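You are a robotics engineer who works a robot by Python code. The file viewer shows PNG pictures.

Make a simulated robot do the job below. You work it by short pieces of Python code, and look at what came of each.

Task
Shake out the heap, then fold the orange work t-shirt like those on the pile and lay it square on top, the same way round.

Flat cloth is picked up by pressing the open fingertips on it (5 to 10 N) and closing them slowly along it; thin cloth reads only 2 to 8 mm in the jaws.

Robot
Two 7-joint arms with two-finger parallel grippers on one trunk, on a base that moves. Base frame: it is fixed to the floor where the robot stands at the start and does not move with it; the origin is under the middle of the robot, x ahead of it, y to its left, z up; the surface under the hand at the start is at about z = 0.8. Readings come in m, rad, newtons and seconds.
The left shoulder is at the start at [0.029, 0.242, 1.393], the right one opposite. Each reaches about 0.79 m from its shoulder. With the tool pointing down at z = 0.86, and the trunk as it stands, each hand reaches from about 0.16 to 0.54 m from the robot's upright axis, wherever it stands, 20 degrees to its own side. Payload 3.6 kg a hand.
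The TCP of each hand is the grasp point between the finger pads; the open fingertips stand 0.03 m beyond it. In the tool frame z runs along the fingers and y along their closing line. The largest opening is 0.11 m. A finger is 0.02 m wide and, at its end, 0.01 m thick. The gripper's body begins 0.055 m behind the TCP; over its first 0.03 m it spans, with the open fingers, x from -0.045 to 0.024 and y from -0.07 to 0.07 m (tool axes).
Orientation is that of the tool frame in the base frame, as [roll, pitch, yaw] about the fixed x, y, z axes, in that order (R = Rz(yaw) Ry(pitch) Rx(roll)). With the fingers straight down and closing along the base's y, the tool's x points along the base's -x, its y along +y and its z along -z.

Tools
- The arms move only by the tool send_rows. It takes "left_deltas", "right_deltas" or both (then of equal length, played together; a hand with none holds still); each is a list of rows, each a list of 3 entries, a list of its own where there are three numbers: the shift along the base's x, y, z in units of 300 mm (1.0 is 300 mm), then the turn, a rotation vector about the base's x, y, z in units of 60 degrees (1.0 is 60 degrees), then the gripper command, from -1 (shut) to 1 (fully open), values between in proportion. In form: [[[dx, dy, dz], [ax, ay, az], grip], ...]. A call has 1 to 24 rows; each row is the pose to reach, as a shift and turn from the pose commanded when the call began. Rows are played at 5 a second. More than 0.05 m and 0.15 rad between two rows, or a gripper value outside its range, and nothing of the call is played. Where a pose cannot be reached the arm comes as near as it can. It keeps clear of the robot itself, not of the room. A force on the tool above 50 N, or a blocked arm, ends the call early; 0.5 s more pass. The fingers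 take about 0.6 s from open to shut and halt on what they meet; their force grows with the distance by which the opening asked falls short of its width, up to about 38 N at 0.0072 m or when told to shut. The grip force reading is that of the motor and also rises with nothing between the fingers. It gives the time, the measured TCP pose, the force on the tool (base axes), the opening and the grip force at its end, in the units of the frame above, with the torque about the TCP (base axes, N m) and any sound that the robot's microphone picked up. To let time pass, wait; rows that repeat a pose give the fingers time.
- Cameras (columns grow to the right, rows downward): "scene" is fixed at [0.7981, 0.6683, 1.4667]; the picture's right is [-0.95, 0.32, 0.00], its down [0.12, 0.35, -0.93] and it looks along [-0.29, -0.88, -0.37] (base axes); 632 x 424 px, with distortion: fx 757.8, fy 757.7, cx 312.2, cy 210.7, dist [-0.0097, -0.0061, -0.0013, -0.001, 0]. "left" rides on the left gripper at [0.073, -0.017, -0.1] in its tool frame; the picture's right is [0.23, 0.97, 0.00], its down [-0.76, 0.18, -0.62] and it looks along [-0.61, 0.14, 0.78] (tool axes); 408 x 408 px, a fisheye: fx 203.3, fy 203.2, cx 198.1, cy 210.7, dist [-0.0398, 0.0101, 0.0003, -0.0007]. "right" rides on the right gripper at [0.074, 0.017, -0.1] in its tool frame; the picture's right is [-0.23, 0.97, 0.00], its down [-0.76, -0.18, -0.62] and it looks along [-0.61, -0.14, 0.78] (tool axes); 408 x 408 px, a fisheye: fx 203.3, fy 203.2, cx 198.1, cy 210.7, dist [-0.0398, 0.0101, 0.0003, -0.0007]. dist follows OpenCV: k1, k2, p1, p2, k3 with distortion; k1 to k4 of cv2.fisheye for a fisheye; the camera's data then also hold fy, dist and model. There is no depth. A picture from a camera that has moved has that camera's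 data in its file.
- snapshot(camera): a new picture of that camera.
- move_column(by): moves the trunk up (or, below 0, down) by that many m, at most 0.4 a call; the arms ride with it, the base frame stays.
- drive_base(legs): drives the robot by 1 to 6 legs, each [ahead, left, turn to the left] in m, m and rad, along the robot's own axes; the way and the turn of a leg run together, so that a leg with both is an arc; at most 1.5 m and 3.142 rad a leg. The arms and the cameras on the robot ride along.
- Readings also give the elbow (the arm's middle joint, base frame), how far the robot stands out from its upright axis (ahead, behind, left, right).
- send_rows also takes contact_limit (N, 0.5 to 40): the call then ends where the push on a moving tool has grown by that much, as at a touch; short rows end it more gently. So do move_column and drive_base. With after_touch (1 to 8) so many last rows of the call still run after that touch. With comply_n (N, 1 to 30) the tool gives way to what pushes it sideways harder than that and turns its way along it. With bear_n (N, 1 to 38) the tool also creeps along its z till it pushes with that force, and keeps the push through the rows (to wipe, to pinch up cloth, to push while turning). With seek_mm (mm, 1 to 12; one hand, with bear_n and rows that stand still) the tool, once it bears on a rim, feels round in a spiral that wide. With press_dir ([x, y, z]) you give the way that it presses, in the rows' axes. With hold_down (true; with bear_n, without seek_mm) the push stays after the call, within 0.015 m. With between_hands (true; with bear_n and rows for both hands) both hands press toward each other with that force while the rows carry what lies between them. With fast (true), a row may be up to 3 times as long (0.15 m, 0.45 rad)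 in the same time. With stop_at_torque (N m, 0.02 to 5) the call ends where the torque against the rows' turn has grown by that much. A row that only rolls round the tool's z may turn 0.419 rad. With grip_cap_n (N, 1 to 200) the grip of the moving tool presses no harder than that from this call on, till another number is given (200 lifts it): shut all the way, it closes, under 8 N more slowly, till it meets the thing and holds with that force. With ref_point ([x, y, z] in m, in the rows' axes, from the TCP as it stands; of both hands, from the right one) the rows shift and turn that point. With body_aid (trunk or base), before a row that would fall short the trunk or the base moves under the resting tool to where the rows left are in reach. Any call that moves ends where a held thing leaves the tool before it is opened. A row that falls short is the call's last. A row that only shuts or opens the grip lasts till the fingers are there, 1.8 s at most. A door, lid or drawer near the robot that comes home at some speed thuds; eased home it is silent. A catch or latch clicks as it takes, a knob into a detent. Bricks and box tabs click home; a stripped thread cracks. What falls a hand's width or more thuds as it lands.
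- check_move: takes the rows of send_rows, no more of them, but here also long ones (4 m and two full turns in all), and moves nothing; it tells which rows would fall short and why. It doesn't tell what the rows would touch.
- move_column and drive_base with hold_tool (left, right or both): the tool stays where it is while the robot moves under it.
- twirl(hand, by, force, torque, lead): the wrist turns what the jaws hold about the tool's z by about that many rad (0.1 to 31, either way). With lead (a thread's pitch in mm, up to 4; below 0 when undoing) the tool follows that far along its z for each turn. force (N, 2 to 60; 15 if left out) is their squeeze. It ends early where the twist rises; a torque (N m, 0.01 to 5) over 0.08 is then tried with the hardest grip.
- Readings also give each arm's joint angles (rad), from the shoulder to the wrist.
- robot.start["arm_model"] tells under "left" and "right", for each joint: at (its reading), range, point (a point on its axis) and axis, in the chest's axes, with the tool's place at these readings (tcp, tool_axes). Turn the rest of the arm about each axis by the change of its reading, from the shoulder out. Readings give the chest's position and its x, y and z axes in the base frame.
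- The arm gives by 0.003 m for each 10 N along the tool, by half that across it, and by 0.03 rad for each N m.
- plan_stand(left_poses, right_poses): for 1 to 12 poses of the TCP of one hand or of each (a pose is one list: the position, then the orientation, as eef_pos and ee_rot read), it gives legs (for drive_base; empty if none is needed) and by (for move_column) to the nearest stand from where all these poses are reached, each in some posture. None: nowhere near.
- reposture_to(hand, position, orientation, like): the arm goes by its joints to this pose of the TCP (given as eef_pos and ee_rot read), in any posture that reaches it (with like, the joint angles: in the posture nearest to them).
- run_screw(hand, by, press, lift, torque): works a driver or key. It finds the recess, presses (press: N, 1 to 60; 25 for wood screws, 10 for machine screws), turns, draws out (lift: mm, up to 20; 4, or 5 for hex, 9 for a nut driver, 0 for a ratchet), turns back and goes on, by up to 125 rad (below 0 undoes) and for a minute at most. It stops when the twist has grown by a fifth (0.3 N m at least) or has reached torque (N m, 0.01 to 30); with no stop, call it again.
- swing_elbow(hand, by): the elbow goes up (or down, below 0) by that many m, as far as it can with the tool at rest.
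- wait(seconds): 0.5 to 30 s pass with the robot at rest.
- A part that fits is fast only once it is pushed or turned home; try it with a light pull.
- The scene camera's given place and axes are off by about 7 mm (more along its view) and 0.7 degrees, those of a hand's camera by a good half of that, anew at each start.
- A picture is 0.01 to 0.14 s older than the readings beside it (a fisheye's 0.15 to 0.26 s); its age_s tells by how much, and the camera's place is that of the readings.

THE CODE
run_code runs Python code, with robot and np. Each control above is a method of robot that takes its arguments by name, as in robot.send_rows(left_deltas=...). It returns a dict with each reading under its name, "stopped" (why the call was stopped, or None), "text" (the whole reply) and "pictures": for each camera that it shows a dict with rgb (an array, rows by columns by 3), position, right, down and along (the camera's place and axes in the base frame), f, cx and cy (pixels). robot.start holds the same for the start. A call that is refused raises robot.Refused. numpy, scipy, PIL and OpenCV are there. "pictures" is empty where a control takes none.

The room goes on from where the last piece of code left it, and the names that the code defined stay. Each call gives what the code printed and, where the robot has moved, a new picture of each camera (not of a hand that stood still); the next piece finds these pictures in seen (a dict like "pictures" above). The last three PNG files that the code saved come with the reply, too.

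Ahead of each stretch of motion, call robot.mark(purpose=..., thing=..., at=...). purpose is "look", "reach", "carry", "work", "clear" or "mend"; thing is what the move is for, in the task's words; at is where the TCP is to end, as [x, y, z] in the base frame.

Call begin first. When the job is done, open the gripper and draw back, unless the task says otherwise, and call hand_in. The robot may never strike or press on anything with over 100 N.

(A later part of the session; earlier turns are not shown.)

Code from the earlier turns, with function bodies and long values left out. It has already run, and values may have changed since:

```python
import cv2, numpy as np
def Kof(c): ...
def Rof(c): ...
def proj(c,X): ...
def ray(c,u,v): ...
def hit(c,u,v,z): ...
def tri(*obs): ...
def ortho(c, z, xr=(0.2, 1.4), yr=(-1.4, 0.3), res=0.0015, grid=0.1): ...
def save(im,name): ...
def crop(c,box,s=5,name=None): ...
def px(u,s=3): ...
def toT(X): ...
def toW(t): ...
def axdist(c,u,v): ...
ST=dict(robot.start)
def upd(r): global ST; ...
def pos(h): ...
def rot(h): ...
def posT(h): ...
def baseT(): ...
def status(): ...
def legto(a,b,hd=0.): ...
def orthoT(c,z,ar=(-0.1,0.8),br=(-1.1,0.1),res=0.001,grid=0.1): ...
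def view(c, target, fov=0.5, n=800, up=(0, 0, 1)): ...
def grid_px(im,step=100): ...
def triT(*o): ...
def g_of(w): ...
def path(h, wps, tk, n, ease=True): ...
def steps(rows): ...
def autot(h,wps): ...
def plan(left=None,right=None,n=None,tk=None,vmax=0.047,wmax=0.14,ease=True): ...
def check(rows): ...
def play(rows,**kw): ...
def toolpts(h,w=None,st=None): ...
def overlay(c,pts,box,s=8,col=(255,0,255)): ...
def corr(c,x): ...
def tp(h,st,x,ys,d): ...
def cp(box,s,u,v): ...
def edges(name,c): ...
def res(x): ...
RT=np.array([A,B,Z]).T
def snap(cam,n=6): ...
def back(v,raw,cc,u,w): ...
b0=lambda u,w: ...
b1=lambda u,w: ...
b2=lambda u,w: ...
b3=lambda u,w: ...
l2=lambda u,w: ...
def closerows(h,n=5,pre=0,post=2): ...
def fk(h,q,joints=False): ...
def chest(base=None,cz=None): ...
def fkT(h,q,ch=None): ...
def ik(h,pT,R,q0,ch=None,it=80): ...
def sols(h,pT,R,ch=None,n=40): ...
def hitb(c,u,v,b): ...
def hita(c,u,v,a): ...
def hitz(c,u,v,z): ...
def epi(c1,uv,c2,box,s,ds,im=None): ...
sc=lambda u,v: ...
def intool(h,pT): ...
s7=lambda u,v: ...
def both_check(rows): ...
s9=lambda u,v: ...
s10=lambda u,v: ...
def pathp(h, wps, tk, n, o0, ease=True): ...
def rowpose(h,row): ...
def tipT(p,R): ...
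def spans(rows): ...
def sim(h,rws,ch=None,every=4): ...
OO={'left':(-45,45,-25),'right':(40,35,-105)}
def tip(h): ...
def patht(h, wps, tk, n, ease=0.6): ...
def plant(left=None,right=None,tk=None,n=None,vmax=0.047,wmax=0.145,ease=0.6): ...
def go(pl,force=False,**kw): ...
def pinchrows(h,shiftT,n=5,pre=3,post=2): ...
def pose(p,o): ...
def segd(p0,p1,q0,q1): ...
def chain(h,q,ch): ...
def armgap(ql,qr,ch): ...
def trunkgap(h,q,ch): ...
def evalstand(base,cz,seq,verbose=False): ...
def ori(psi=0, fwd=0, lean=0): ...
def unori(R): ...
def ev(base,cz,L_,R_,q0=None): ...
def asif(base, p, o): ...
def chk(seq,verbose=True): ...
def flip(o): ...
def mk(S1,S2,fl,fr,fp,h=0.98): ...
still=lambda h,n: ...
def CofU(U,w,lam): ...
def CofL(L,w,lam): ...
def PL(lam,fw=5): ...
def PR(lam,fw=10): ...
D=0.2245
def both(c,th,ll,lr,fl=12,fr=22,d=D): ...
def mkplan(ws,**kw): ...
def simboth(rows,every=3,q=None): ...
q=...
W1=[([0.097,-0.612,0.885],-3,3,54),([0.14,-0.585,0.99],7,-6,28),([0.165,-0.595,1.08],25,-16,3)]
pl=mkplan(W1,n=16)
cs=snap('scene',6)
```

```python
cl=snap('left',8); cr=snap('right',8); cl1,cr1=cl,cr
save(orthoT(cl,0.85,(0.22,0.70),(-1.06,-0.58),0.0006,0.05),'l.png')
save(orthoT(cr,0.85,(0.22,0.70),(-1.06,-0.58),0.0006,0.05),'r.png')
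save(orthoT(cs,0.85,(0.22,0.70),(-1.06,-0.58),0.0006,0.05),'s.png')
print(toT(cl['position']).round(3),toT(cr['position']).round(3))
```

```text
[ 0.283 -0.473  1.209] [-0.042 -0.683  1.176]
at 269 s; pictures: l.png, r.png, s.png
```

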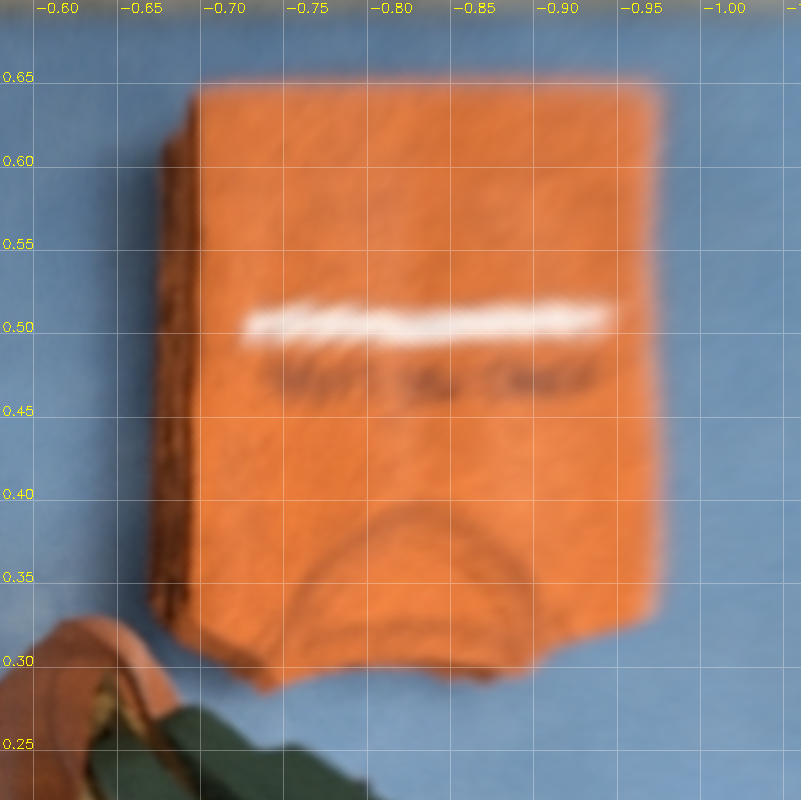

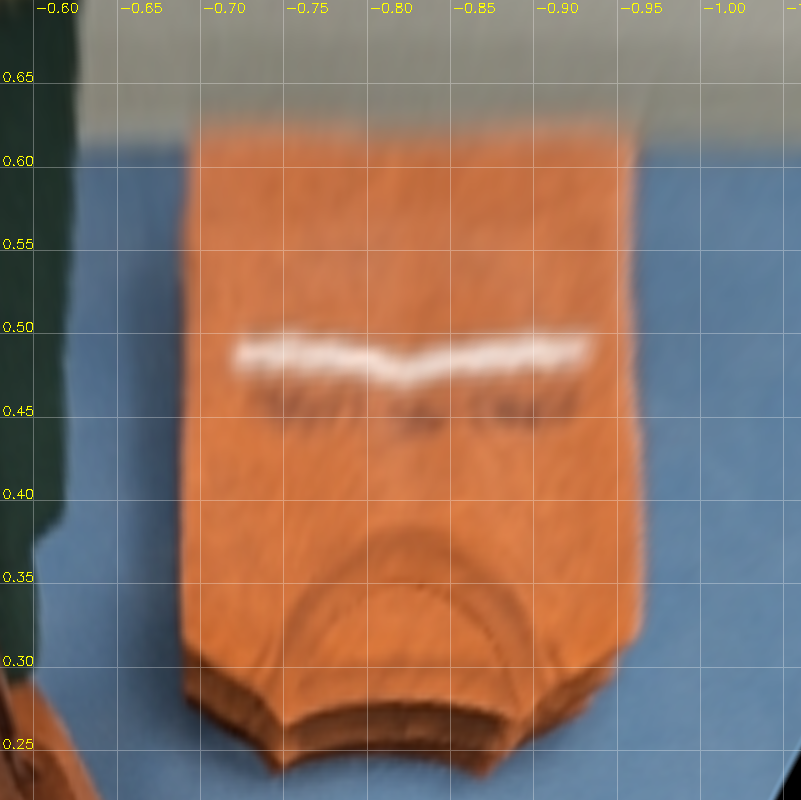

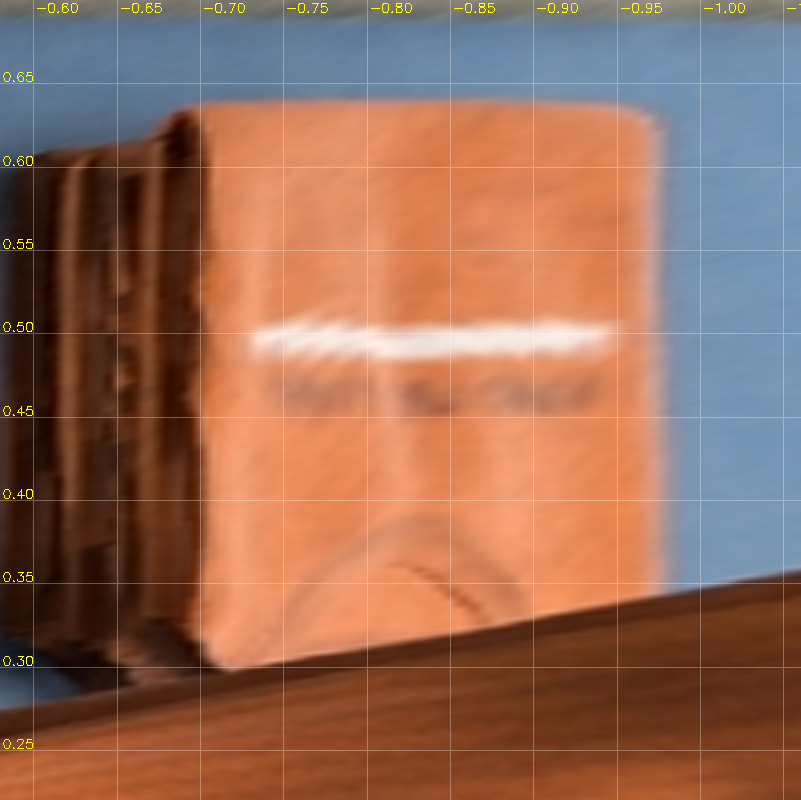

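```python
W2=[([0.172,-0.612,1.145],41,-27,-14),([0.178,-0.635,1.178],57,-37,-31),([0.18,-0.655,1.185],72.6,-45,-45)]
pl=mkplan(W2,n=14); print(steps(pl[0]['left']),steps(pl[0]['right'])); simboth(pl[0],4)
robot.mark(purpose='carry',thing='folded orange t-shirt',at=toW([0.30,-0.73,1.2]).tolist())
if go(pl):
    r=upd(robot.drive_base(legs=[legto(-0.172,-0.84,0.0)])); status(); print(tip('left').round(3),tip('right').round(3))
    for h in('left','right'): OO[h]=unori(rot(h)); print(np.round(OO[h],1))
```

```text
(np.float64(0.014335003506082068), np.float64(0.07586971567702394)) (np.float64(0.016017075189879264), np.float64(0.09561871777315477))
0 e 0.0 d 0.2242 gap 0.235 tg 0.147 [ 1.32  0.54 -1.07  1.78  1.77 -2.14 -0.48] [ 1.36  0.47 -1.2   2.21  1.89 -2.01  1.45]
4 e 0.0 d 0.2245 gap 0.235 tg 0.158 [ 1.42  0.59 -1.09  1.92  1.79 -2.18 -0.13] [ 1.48  0.51 -1.15  2.21  1.98 -2.13  1.21]
8 e 0.0 d 0.2244 gap 0.234 tg 0.171 [ 1.56  0.58 -1.21  2.05  1.79 -2.27  0.34] [ 1.4   0.58 -1.    2.24  1.83 -2.17  0.77]
12 e 0.0 d 0.2243 gap 0.234 tg 0.186 [ 1.73  0.5  -1.43  2.11  1.87 -2.42  0.87] [ 1.14  0.64 -0.76  2.26  1.57 -1.98  0.18]
13 e 0.0 d 0.2245 gap 0.235 tg 0.185 [ 1.78  0.47 -1.49  2.12  1.9  -2.44  0.97] [ 1.09  0.64 -0.71  2.25  1.52 -1.92  0.05]
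14 rows: every row is in reach
stopped None t 271.8 base [-0.29  -0.511 -0.303] chest z 1.276
left T [ 0.1928 -0.5479  1.2055] z [ 0.72  0.   -0.69] y [ 0.68 -0.2   0.71] F [-0.1 -0.9 -0.6] w 0.004 gf 38.1 elb [ 0.14 -0.27  1.32] q [ 1.78  0.47 -1.49  2.12  1.9  -2.43  0.97]
right T [ 0.1247 -0.767   1.2038] z [ 0.74  0.18 -0.65] y [-0.68  0.21 -0.71] F [ 0.5  0.5 -0.9] w 0.0076 gf 32.4 elb [-0.15 -0.99  1.15] q [ 1.09  0.64 -0.71  2.26  1.52 -1.91  0.05]
tips [ 0.215 -0.548  1.185] [ 0.147 -0.762  1.184]
stopped None t 274.9 base [-0.179 -0.841 -0.014] chest z 1.2758
left T [ 0.2938 -0.7334  1.2058] z [ 0.69  0.21 -0.69] y [0.7  0.01 0.71] F [ 0.7 -1.4 -0.7] w 0.004 gf 38.2 elb [ 0.16 -0.48  1.32] q [ 1.78  0.48 -1.49  2.12  1.9  -2.43  0.97]
right T [ 0.2937 -0.9636  1.2041] z [ 0.65  0.39 -0.66] y [-0.71 -0.01 -0.71] F [ 0.3  0.3 -0.9] w 0.0076 gf 31.8 elb [ 0.1  -1.26  1.16] q [ 1.1   0.64 -0.71  2.26  1.52 -1.92  0.05]
[ 0.315 -0.727  1.185] [ 0.313 -0.952  1.184]
[-89.2 -11.8  45.2]
[ 90.9  22.  -44.8]
at 275 s; pictures: scene, right, left
```

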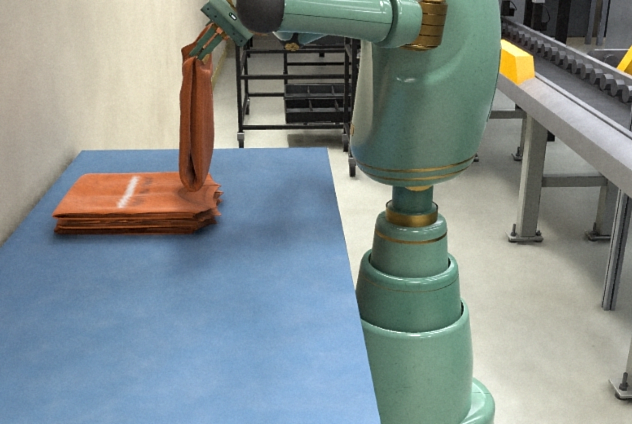

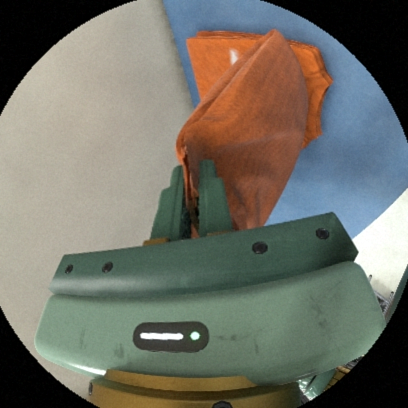

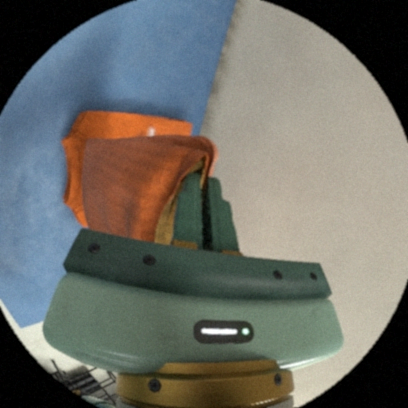

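```python
cs=snap('scene',10); cl=snap('left',10); cr=snap('right',10)
crop(cs,(140,0,270,230),4.5,'s.png')
crop(cl,(40,90,250,260),4.5,'l.png'); crop(cr,(160,10,350,250),4.5,'r.png')
print(toT(cl['position']).round(3),toT(cr['position']).round(3))
```

```text
[ 0.2   -0.68   1.272] [ 0.233 -1.062  1.239]
at 277 s; pictures: s.png, l.png, r.png
```

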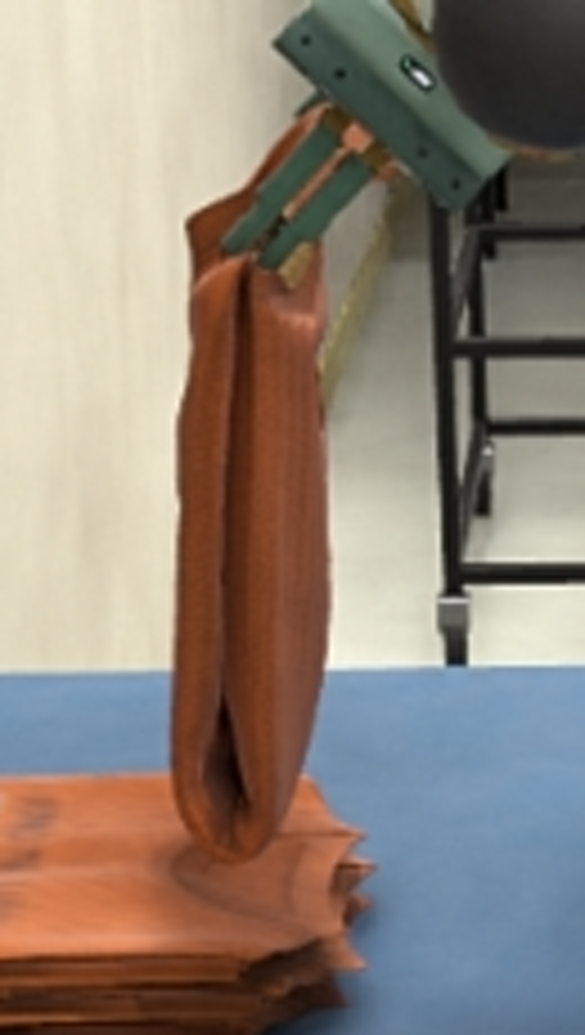

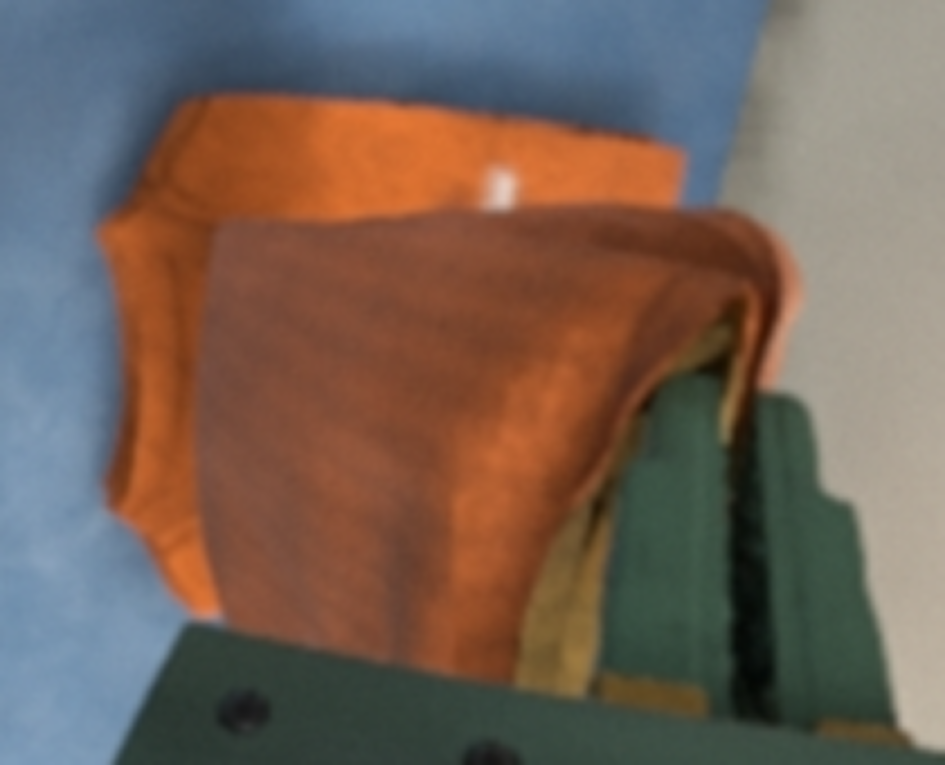

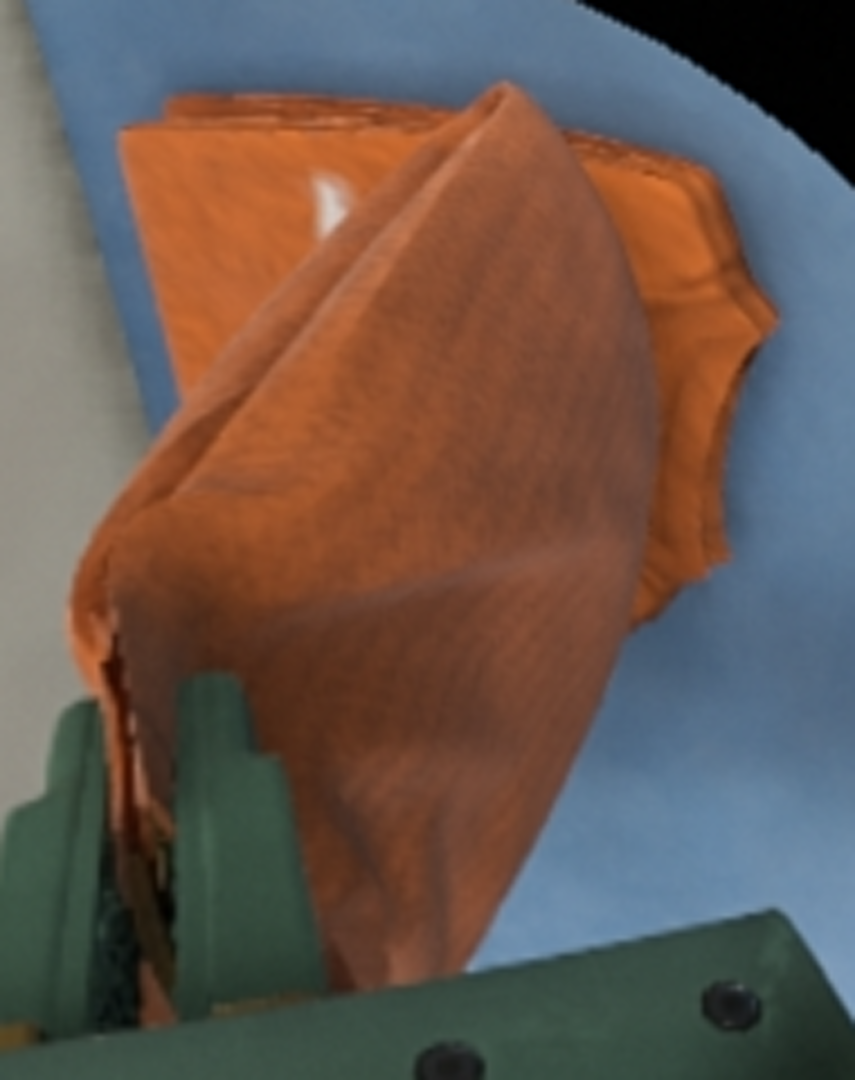

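```python
bs=(140,0,270,230); bl=(40,90,250,260); br=(160,10,350,250)
print('left corner',triT((cs,*cp(bs,4.5,238,858)),(cl,*cp(bl,4.5,222,220))))
for nm,(u,v) in [('bottom',(235,862)),('chest side',(172,750)),('hem side',(285,760)),('hem bulge',(330,570)),('top',(245,262)),('chest top',(190,310))]:
    print(nm,[hitb(cs,*cp(bs,4.5,u,v),b).round(3).tolist() for b in(-0.70,-0.84)])
print('left tip in scene',proj(cs,toW(tip('left'))[None])[0], cp(bs,4.5,243,258))
for a in(0.315,0.325,0.335): print('R corner',hita(cr,*cp(br,4.5,505,84),a).round(3),'L corner',hita(cl,*cp(bl,4.5,220,220),a).round(3))
for z in(0.89,0.90,0.91): print('R corner',hitz(cr,*cp(br,4.5,505,84),z).round(3),'L corner',hitz(cl,*cp(bl,4.5,220,220),z).round(3))
for z in(0.845,0.85):
  print('pile L cam: far-left',hitz(cl,*cp(bl,4.5,686,152),z).round(3),'shoulder L',hitz(cl,*cp(bl,4.5,190,100),z).round(3),'tipL',hitz(cl,*cp(bl,4.5,100,232),z).round(3),'tipR',hitz(cl,*cp(bl,4.5,110,495),z).round(3))
  print('pile R cam: far-right',hitz(cr,*cp(br,4.5,120,132),z).round(3),'shoulder R',hitz(cr,*cp(br,4.5,688,182),z).round(3),'tipR',hitz(cr,*cp(br,4.5,762,335),z).round(3),'tipL',hitz(cr,*cp(br,4.5,708,572),z).round(3))
print('far-right tri',triT((cr,*cp(br,4.5,120,132)),(cs,82,175)))
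print('far-left tri',triT((cl,*cp(bl,4.5,686,152)),(cs,53,214.5)))
```

```text
left corner (array([ 0.334, -0.745,  0.883]), array([0.0003, 0.0004]))
bottom [[0.331, -0.7, 0.897], [0.348, -0.84, 0.846]]
chest side [[0.357, -0.7, 0.955], [0.377, -0.84, 0.909]]
hem side [[0.304, -0.7, 0.949], [0.319, -0.84, 0.902]]
hem bulge [[0.277, -0.7, 1.042], [0.29, -0.84, 1.004]]
top [[0.308, -0.7, 1.186], [0.324, -0.84, 1.161]]
chest top [[0.335, -0.7, 1.165], [0.353, -0.84, 1.137]]
left tip in scene [192.37708737  56.06038282] [193.61111111  56.94444444]
R corner [ 0.315 -1.025  1.046] L corner [ 0.315 -0.736  0.935]
R corner [ 0.325 -1.02   1.023] L corner [ 0.325 -0.741  0.906]
R corner [ 0.335 -1.016  0.999] L corner [ 0.335 -0.746  0.877]
R corner [ 0.382 -0.995  0.89 ] L corner [ 0.331 -0.744  0.89 ]
R corner [ 0.377 -0.997  0.9  ] L corner [ 0.327 -0.742  0.9  ]
R corner [ 0.373 -0.998  0.91 ] L corner [ 0.324 -0.741  0.91 ]
pile L cam: far-left [ 0.656 -0.691  0.845] shoulder L [ 0.322 -0.694  0.845] tipL [ 0.284 -0.755  0.845] tipR [ 0.291 -0.887  0.845]
pile R cam: far-right [ 0.633 -0.947  0.845] shoulder R [ 0.32  -0.957  0.845] tipR [ 0.28  -0.896  0.845] tipL [ 0.279 -0.752  0.845]
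pile L cam: far-left [ 0.651 -0.691  0.85 ] shoulder L [ 0.32  -0.694  0.85 ] tipL [ 0.283 -0.754  0.85 ] tipR [ 0.29  -0.884  0.85 ]
pile R cam: far-right [ 0.628 -0.949  0.85 ] shoulder R [ 0.319 -0.959  0.85 ] tipR [ 0.279 -0.898  0.85 ] tipL [ 0.278 -0.756  0.85 ]
far-right tri (array([ 0.63 , -0.949,  0.852]), array([0.0024, 0.0024]))
far-left tri (array([ 0.636, -0.691,  0.856]), array([0.0055, 0.0055]))
at 277 s; pictures: none, as the robot has not moved
```

```python
for (u,v) in[(760,225),(700,207),(600,203),(480,210),(350,219),(220,220)]:
    print('L',[hita(cl,*cp(bl,4.5,u,v),a).round(3).tolist() for a in(0.32,0.335)])
for (u,v) in[(110,620),(115,540),(175,495),(300,330),(400,205),(505,84)]:
    print('R hem half',[hita(cr,*cp(br,4.5,u,v),a).round(3).tolist() for a in(0.32,0.34,0.36)])
for (u,v) in[(72,600),(110,500),(190,385),(330,235),(440,125)]:
    print('R chest half',[hita(cr,*cp(br,4.5,u,v),a).round(3).tolist() for a in(0.335,0.355,0.375)])
for (u,v) in[(560,135),(620,240),(658,400),(640,600)]:
    print('R bottom',[hitz(cr,*cp(br,4.5,u,v),z).round(3).tolist() for z in(0.89,0.91)])
for (u,v) in[(205,300),(198,450),(222,615)]:
    print('L bottom',[hitz(cl,*cp(bl,4.5,u,v),z).round(3).tolist() for z in(0.89,0.91)])
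```

```text
L [[0.32, -0.692, 1.179], [0.335, -0.693, 1.168]]
L [[0.32, -0.692, 1.165], [0.335, -0.693, 1.152]]
L [[0.32, -0.696, 1.14], [0.335, -0.699, 1.124]]
L [[0.32, -0.705, 1.101], [0.335, -0.709, 1.08]]
L [[0.32, -0.719, 1.038], [0.335, -0.724, 1.008]]
L [[0.32, -0.739, 0.921], [0.335, -0.746, 0.877]]
R hem half [[0.32, -0.969, 1.18], [0.34, -0.947, 1.167], [0.36, -0.925, 1.153]]
R hem half [[0.32, -0.981, 1.175], [0.34, -0.962, 1.16], [0.36, -0.943, 1.145]]
R hem half [[0.32, -0.979, 1.161], [0.34, -0.96, 1.143], [0.36, -0.941, 1.125]]
R hem half [[0.32, -0.992, 1.124], [0.34, -0.975, 1.098], [0.36, -0.959, 1.071]]
R hem half [[0.32, -1.004, 1.087], [0.34, -0.991, 1.052], [0.36, -0.978, 1.018]]
R hem half [[0.32, -1.023, 1.035], [0.34, -1.014, 0.988], [0.36, -1.004, 0.941]]
R chest half [[0.335, -0.963, 1.176], [0.355, -0.943, 1.164], [0.375, -0.923, 1.151]]
R chest half [[0.335, -0.974, 1.162], [0.355, -0.957, 1.147], [0.375, -0.94, 1.132]]
R chest half [[0.335, -0.984, 1.138], [0.355, -0.968, 1.118], [0.375, -0.953, 1.098]]
R chest half [[0.335, -0.996, 1.09], [0.355, -0.983, 1.061], [0.375, -0.97, 1.031]]
R chest half [[0.335, -1.01, 1.039], [0.355, -1.0, 0.999], [0.375, -0.99, 0.96]]
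R bottom [[0.36, -0.976, 0.89], [0.353, -0.981, 0.91]]
R bottom [[0.335, -0.935, 0.89], [0.329, -0.943, 0.91]]
R bottom [[0.313, -0.866, 0.89], [0.308, -0.878, 0.91]]
R bottom [[0.303, -0.751, 0.89], [0.299, -0.769, 0.91]]
L bottom [[0.327, -0.779, 0.89], [0.32, -0.774, 0.91]]
L bottom [[0.327, -0.85, 0.89], [0.32, -0.841, 0.91]]
L bottom [[0.339, -0.942, 0.89], [0.331, -0.929, 0.91]]
at 277 s; pictures: none, as the robot has not moved
```

```python
def PL(lam,fw=14): return (-90,-fw,lam)
def PR(lam,fw=24): return (90,fw,-lam)
pl=plant(left=[([0.615,-0.721,1.18],PL(70),-1)],right=[([0.615,-0.944,1.153],PR(70),-1)],n=15,ease=1.5)
print(steps(pl[0]['left']),steps(pl[0]['right'])); simboth(pl[0],5)
robot.mark(purpose='carry',thing='folded orange t-shirt',at=toW([0.588,-0.728,1.19]).tolist())
go(pl)
```

```text
(np.float64(0.02767202699135373), np.float64(0.040788350966374516)) (np.float64(0.028073669964699722), np.float64(0.04133669551482506))
0 e 0.0 d 0.2251 gap 0.236 tg 0.185 [ 1.77  0.47 -1.48  2.1   1.87 -2.43  0.95] [ 1.08  0.64 -0.7   2.23  1.5  -1.9   0.01]
5 e 0.0 d 0.2246 gap 0.236 tg 0.17 [ 1.55  0.42 -1.34  1.81  1.32 -2.2   0.51] [ 1.01  0.49 -0.65  1.91  1.17 -1.58 -0.43]
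10 e 0.0 d 0.2245 gap 0.236 tg 0.155 [ 1.56  0.26 -1.43  1.25  0.8  -1.57  0.14] [ 1.1   0.3  -0.66  1.32  0.92 -1.   -0.98]
14 e 0.0 d 0.2246 gap 0.236 tg 0.147 [ 1.58  0.11 -1.49  0.86  0.64 -1.24  0.04] [ 1.22  0.19 -0.69  0.93  0.97 -0.69 -1.31]
15 rows: every row is in reach
stopped None t 279.9 base [-0.18  -0.84  -0.014] chest z 1.2759
left T [ 0.5876 -0.7279  1.1896] z [ 0.91  0.24 -0.33] y [0.34 0.   0.94] F [ 0.6 -1.1 -1.3] w 0.004 gf 38.4 elb [ 0.18 -0.6   1.25] q [ 1.57  0.11 -1.48  0.86  0.63 -1.24  0.04]
right T [ 0.5891 -0.9554  1.1622] z [ 0.86  0.41 -0.31] y [-0.35  0.   -0.94] F [-0.   0.5 -0.3] w 0.0076 gf 32.3 elb [ 0.16 -1.13  1.17] q [ 1.23  0.2  -0.72  0.92  0.99 -0.68 -1.3 ]
tips [ 0.615 -0.721  1.18 ] [ 0.615 -0.943  1.153]
at 280 s; pictures: scene, right, left
```

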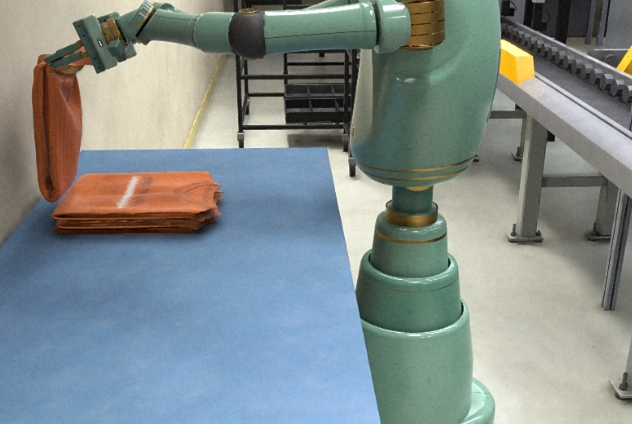

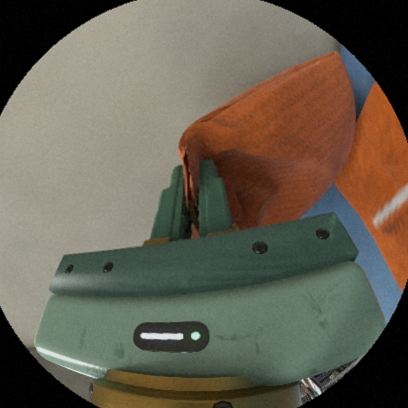

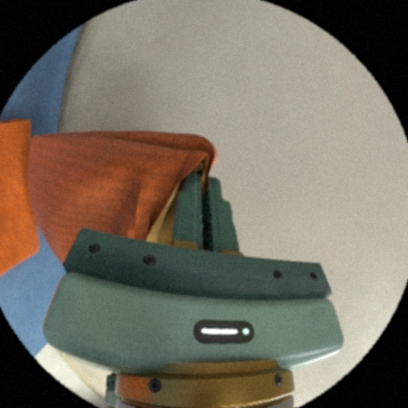

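```python
cs=snap('scene',10); cl=snap('left',10); cr=snap('right',10)
bs=(15,30,165,245); crop(cs,bs,4.6,'s.png')
vl=view(cl,[0.62,-0.79,0.93],1.05,900,up=(1,0,0.5)); save(vl['rgb'],'l.png')
vr=view(cr,[0.62,-0.90,0.93],1.05,900,up=(1,0,0.5)); save(vr['rgb'],'r.png')
print(toT(cl['position']).round(3),toT(cr['position']).round(3))
```

```text
[ 0.473 -0.677  1.21 ] [ 0.521 -1.057  1.166]
at 281 s; pictures: s.png, l.png, r.png
```

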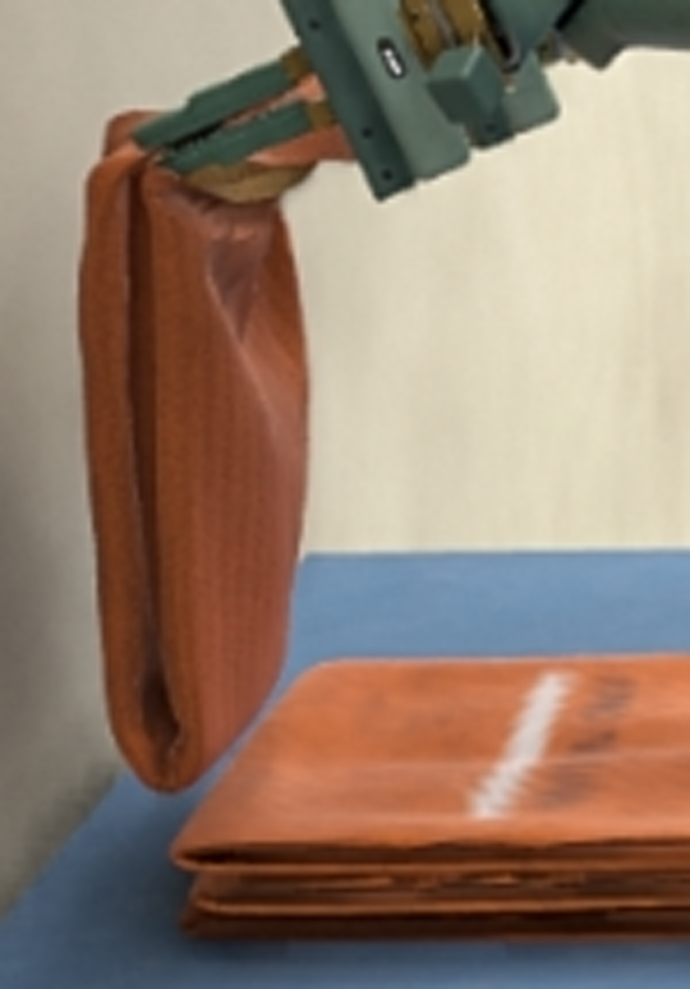

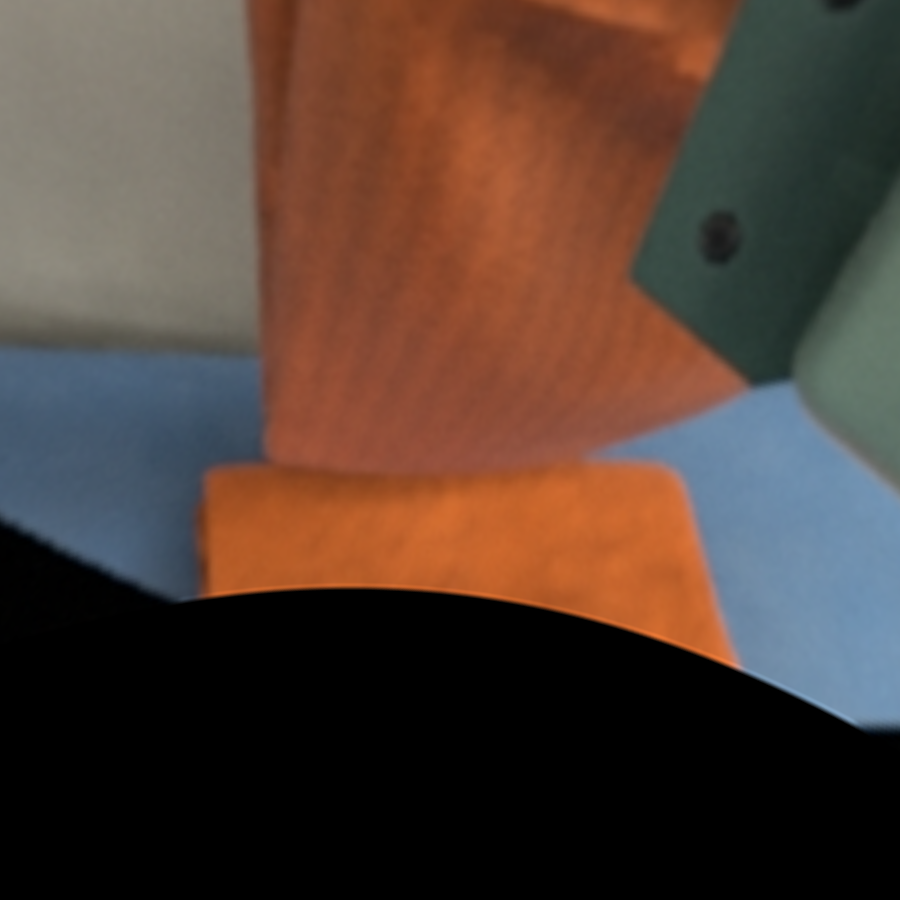

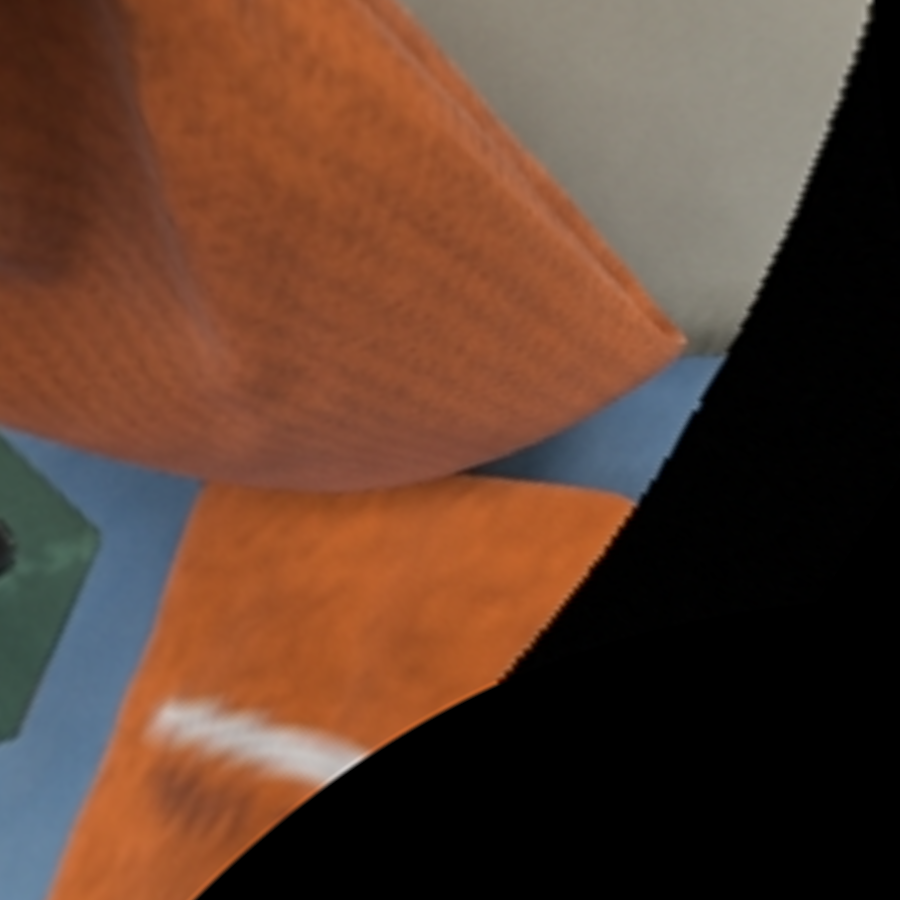

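```python
print('L corner',triT((cs,*cp(bs,4.6,168,790)),(vl,268,452)))
print('pile FL',triT((cs,*cp(bs,4.6,176,853)),(vl,207,470)))
print('pile FR',triT((cs,*cp(bs,4.6,312,668)),(vl,680,473)),triT((vr,630,497),(vl,680,473)))
print('pile FL by hands',triT((vr,203,487),(vl,207,470)))
for z in(0.85,): print('L cam',hitz(vl,207,468,z).round(3),hitz(vl,680,468,z).round(3),hitz(vl,738,662,z).round(3),'R cam',hitz(vr,203,487,z).round(3),hitz(vr,630,495,z).round(3))
for z in(0.87,0.885,0.90):
    print(z,'L corner',hitz(vl,268,452,z).round(3),'R corner',hitz(vr,686,342,z).round(3),'mid',hitz(vl,450,474,z).round(3),hitz(vr,450,474,z).round(3),hitz(vl,745,388,z).round(3))
for (u,v) in[(248,0),(257,200),(265,400)]: print('L edge',hita(vl,u,v,0.635).round(3))
for (u,v) in[(400,0),(545,175),(686,342)]: print('R edge',[hita(vr,u,v,a).round(3) for a in(0.64,0.655,0.67)])
for nm,(u,v),b in [('bottom',(165,793),-0.72),('chest side',(103,700),-0.72),('hem side',(205,720),-0.72),('right bottom',(285,655),-0.95)]: print(nm,hitb(cs,*cp(bs,4.6,u,v),b).round(3))
print('left tip in scene',proj(cs,toW(tip('left'))[None])[0], cp(bs,4.6,147,152))
```

```text
L corner (array([ 0.645, -0.721,  0.872]), array([0.0029, 0.0029]))
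pile FL (array([ 0.641, -0.694,  0.852]), array([0.0071, 0.0071]))
pile FR (array([ 0.642, -0.971,  0.848]), array([0.0057, 0.0057])) (array([ 0.632, -0.952,  0.87 ]), array([0.0048, 0.0048]))
pile FL by hands (array([ 0.627, -0.694,  0.87 ]), array([0.0111, 0.0111]))
L cam [ 0.651 -0.693  0.85 ] [ 0.65 -0.97  0.85] [ 0.532 -0.969  0.85 ] R cam [ 0.622 -0.676  0.85 ] [ 0.635 -0.946  0.85 ]
0.87 L corner [ 0.649 -0.721  0.87 ] R corner [ 0.7   -0.966  0.87 ] mid [ 0.637 -0.812  0.87 ] [ 0.632 -0.864  0.87 ] [ 0.697 -1.022  0.87 ]
0.885 L corner [ 0.642 -0.719  0.885] R corner [ 0.691 -0.971  0.885] mid [ 0.63  -0.806  0.885] [ 0.627 -0.874  0.885] [ 0.687 -1.007  0.885]
0.9 L corner [ 0.634 -0.717  0.9  ] R corner [ 0.682 -0.975  0.9  ] mid [ 0.623 -0.8    0.9  ] [ 0.621 -0.883  0.9  ] [ 0.677 -0.992  0.9  ]
L edge [ 0.635 -0.692  1.105]
L edge [ 0.635 -0.699  1.048]
L edge [ 0.635 -0.711  0.942]
R edge [array([ 0.64 , -0.973,  1.092]), array([ 0.655, -0.963,  1.083]), array([ 0.67 , -0.952,  1.074])]
R edge [array([ 0.64 , -0.982,  1.044]), array([ 0.655, -0.973,  1.028]), array([ 0.67 , -0.963,  1.013])]
R edge [array([ 0.64 , -0.997,  0.969]), array([ 0.655, -0.989,  0.944]), array([ 0.67 , -0.981,  0.919])]
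bottom [ 0.644 -0.72   0.87 ]
chest side [ 0.667 -0.72   0.918]
hem side [ 0.62  -0.72   0.907]
right bottom [ 0.644 -0.95   0.861]
left tip in scene [45.04943989 60.78955557] [46.56521739 62.65217391]
at 281 s; pictures: none, as the robot has not moved
```

```python
Lw=[([0.615,-0.699,1.176],PL(70),-1),([0.607,-0.697,1.158],PL(70),-1),([0.535,-0.702,1.09],PL(69),-1),([0.447,-0.711,1.0],PL(68),-1),([0.372,-0.718,0.932],PL(68),-1),([0.353,-0.720,0.905],PL(68),-1)]
Rw=[([0.615,-0.921,1.141],PR(70),-1),([0.608,-0.918,1.122],PR(70),-1),([0.545,-0.923,1.062],PR(69),-1),([0.468,-0.932,0.985],PR(68),-1),([0.402,-0.939,0.926],PR(68),-1),([0.384,-0.941,0.902],PR(68),-1)]
pl=plant(left=Lw,right=Rw,tk=np.array([4,7,12,17,21.5,24])/24,n=24,ease=0)
print(steps(pl[0]['left']),steps(pl[0]['right'])); simboth(pl[0],4)
robot.mark(purpose='carry',thing='folded orange t-shirt onto the pile',at=toW([0.326,-0.727,0.916]).tolist())
go(pl)
cs=snap('scene',8); cl=snap('left',8); cr=snap('right',8)
crop(cs,(30,120,290,250),4,'s.png')
save(orthoT(cs,0.872,(0.22,0.70),(-1.06,-0.58),0.0006,0.05),'o.png')
```

```text
(np.float64(0.026213659595418538), np.float64(0.0046076692252651355)) (np.float64(0.02261895285613401), np.float64(0.005293486055149517))
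0 e 0.0 d 0.2242 gap 0.235 tg 0.146 [ 1.57  0.13 -1.48  0.88  0.63 -1.24  0.04] [ 1.23  0.18 -0.73  0.91  0.96 -0.67 -1.29]
4 e 0.0 d 0.2245 gap 0.236 tg 0.142 [ 1.56  0.18 -1.48  0.93  0.62 -1.23  0.05] [ 1.21  0.15 -0.74  0.89  0.91 -0.63 -1.27]
8 e 0.0 d 0.2237 gap 0.236 tg 0.142 [ 1.48  0.26 -1.49  1.12  0.58 -1.35  0.17] [ 1.09  0.19 -0.72  1.05  0.79 -0.64 -1.17]
12 e 0.0 d 0.2228 gap 0.236 tg 0.14 [ 1.34  0.37 -1.51  1.44  0.54 -1.59  0.38] [ 0.84  0.28 -0.68  1.35  0.63 -0.7  -1.02]
16 e 0.0 d 0.2225 gap 0.236 tg 0.133 [ 1.16  0.41 -1.55  1.62  0.45 -1.77  0.57] [ 0.6   0.33 -0.64  1.55  0.48 -0.67 -0.97]
20 e 0.0 d 0.2231 gap 0.237 tg 0.124 [ 0.98  0.42 -1.6   1.72  0.34 -1.91  0.72] [ 0.37  0.36 -0.6   1.67  0.32 -0.58 -0.96]
23 e 0.0 d 0.2232 gap 0.237 tg 0.12 [ 0.91  0.41 -1.64  1.7   0.27 -1.93  0.79] [ 0.28  0.36 -0.59  1.66  0.25 -0.49 -0.98]
24 rows: every row is in reach
stopped None t 286.6 base [-0.18  -0.84  -0.014] chest z 1.2762
left T [ 0.3252 -0.7277  0.9166] z [ 0.9   0.24 -0.36] y [0.37 0.   0.93] F [ 1.6 -0.9 -0.9] w 0.004 gf 37.8 elb [ 0.1  -0.51  1.08] q [ 0.94  0.4  -1.68  1.7   0.3  -1.95  0.83]
right T [ 0.3583 -0.9532  0.9127] z [ 0.85  0.4  -0.34] y [-0.37  0.   -0.93] F [ 0.9 -0.1  0.4] w 0.0076 gf 31.5 elb [-0.05 -1.17  0.99] q [ 0.27  0.35 -0.58  1.67  0.22 -0.49 -0.97]
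tips [ 0.352 -0.72   0.906] [ 0.384 -0.941  0.903]
at 287 s; pictures: scene, right, left, s.png, o.png
```

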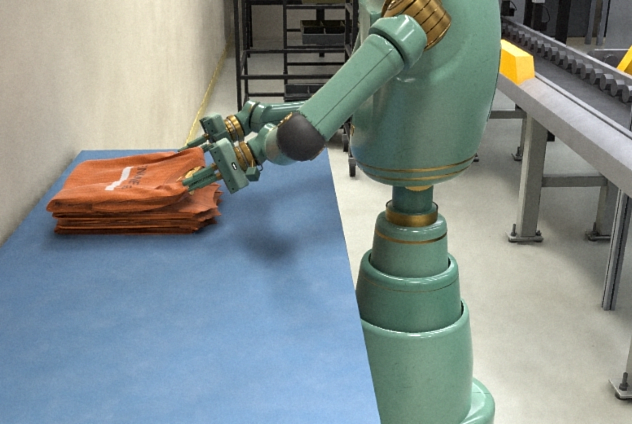

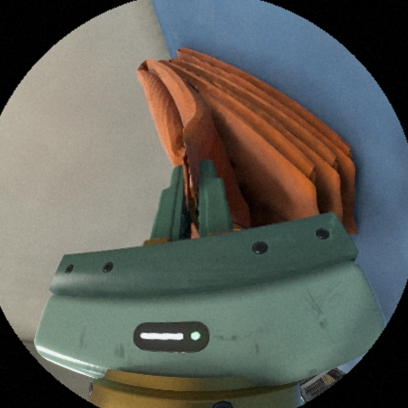

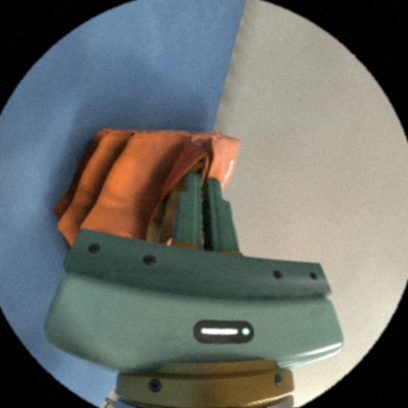

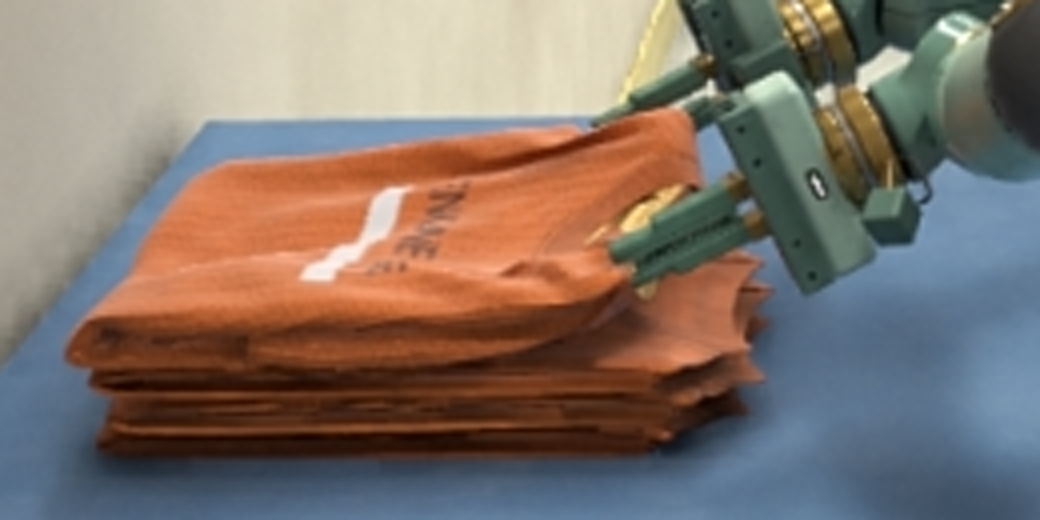

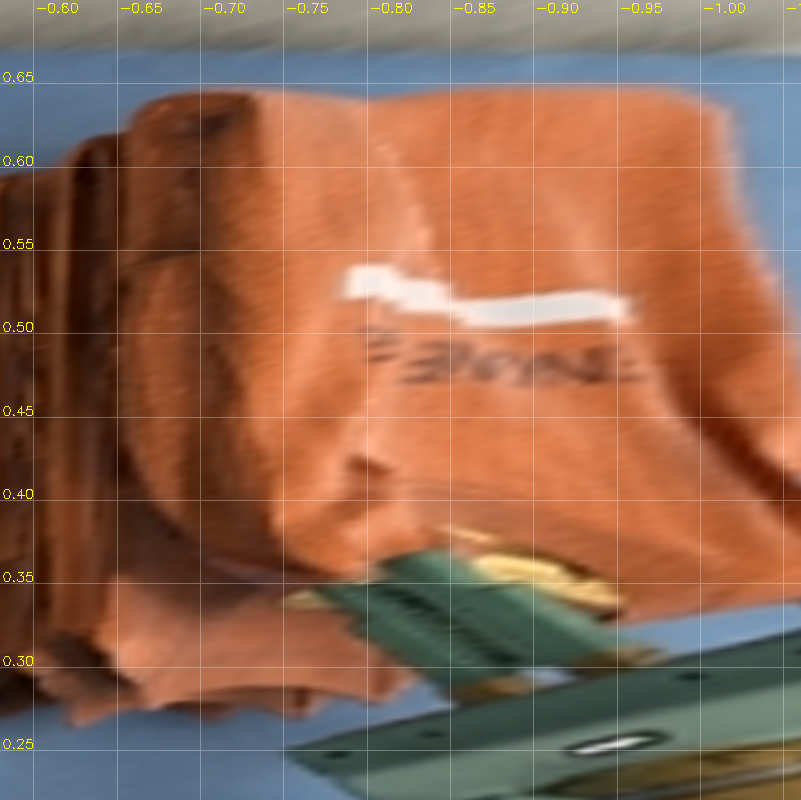

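```python
vl=view(cl,[0.45,-0.70,0.87],1.15,900,up=(0,0,1)); save(vl['rgb'],'l.png')
vr=view(cr,[0.47,-0.95,0.87],1.15,900,up=(0,0,1)); save(vr['rgb'],'r.png')
print(toT(cl['position']).round(3),toT(cr['position']).round(3))
```

```text
[ 0.212 -0.677  0.941] [ 0.289 -1.053  0.919]
at 287 s; pictures: l.png, r.png
```

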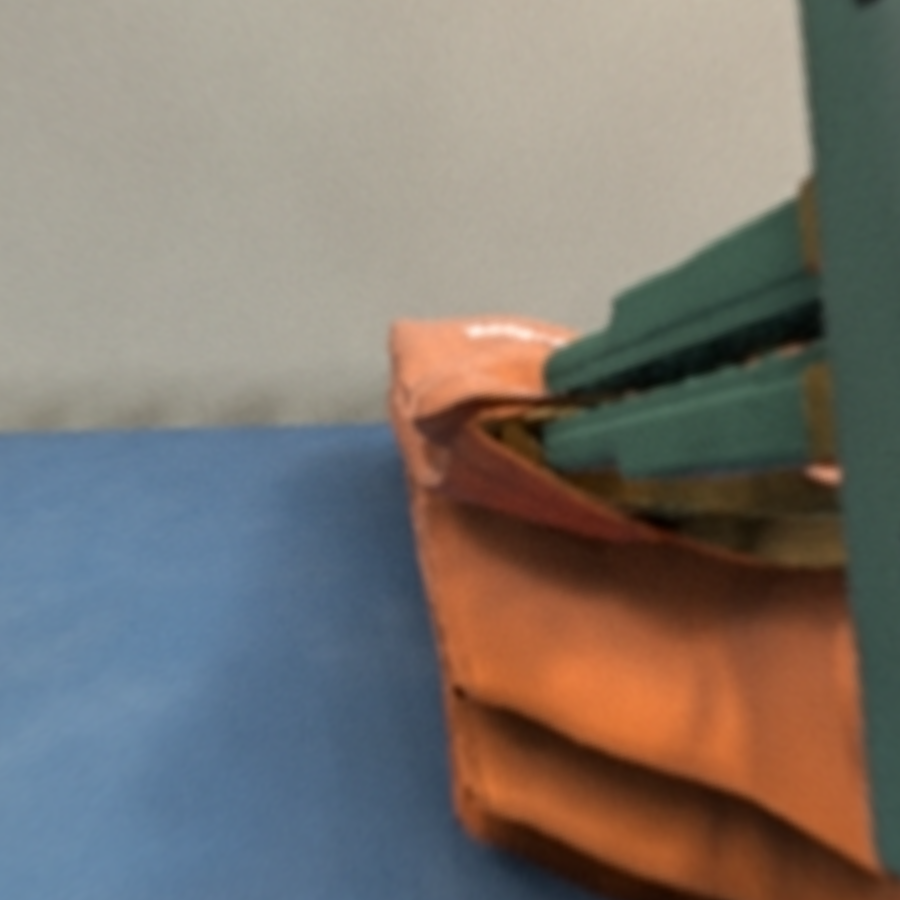

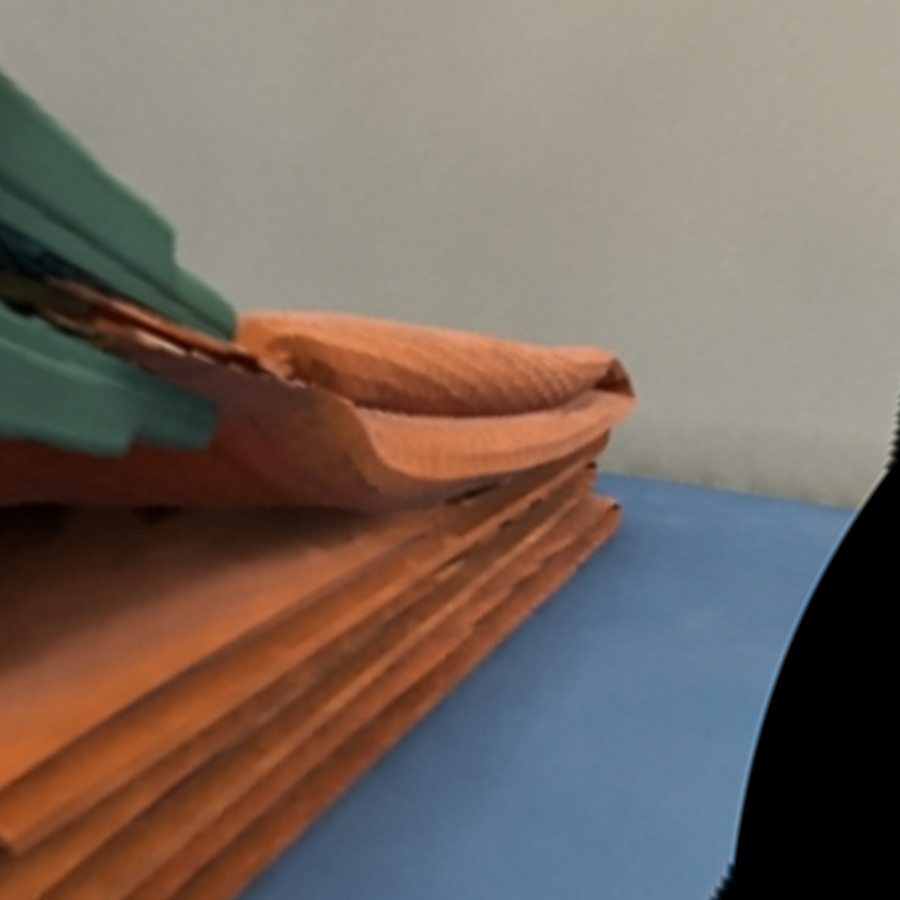

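```python
print('L: pile shoulder corner',hita(vl,455,690,0.32).round(3),hitz(vl,455,690,0.85).round(3),' packet corner',hita(vl,415,425,0.345).round(3),' far corner',hita(vl,393,330,0.64).round(3),' hem bottom',hita(vl,780,565,0.35).round(3))
print('R: pile shoulder corner',hita(vr,15,852,0.32).round(3),hitz(vr,15,852,0.845).round(3),' pile far',hita(vr,608,440,0.63).round(3),hita(vr,620,512,0.63).round(3),' packet far',hita(vr,634,400,0.65).round(3),hita(vr,615,355,0.64).round(3))
print('packet near R',hitb(vr,290,375,-0.96).round(3),hitb(vr,355,405,-0.965).round(3),hitb(vr,400,480,-0.965).round(3),hitb(vr,520,465,-0.965).round(3), 'corner in jaws',hitb(vr,80,300,-0.965).round(3))
```

```text
L: pile shoulder corner [ 0.32  -0.689  0.863] [ 0.338 -0.691  0.85 ]  packet corner [ 0.345 -0.683  0.906]  far corner [ 0.64  -0.683  0.891]  hem bottom [ 0.35  -0.767  0.87 ]
R: pile shoulder corner [ 0.32  -0.983  0.861] [ 0.328 -0.964  0.845]  pile far [ 0.63  -0.952  0.842] [ 0.63  -0.96   0.805]  packet far [ 0.65  -0.958  0.861] [ 0.64  -0.95   0.885]
packet near R [ 0.39  -0.96   0.902] [ 0.404 -0.965  0.895] [ 0.42  -0.965  0.875] [ 0.49  -0.965  0.863] corner in jaws [ 0.346 -0.965  0.917]
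at 287 s; pictures: none, as the robot has not moved
```

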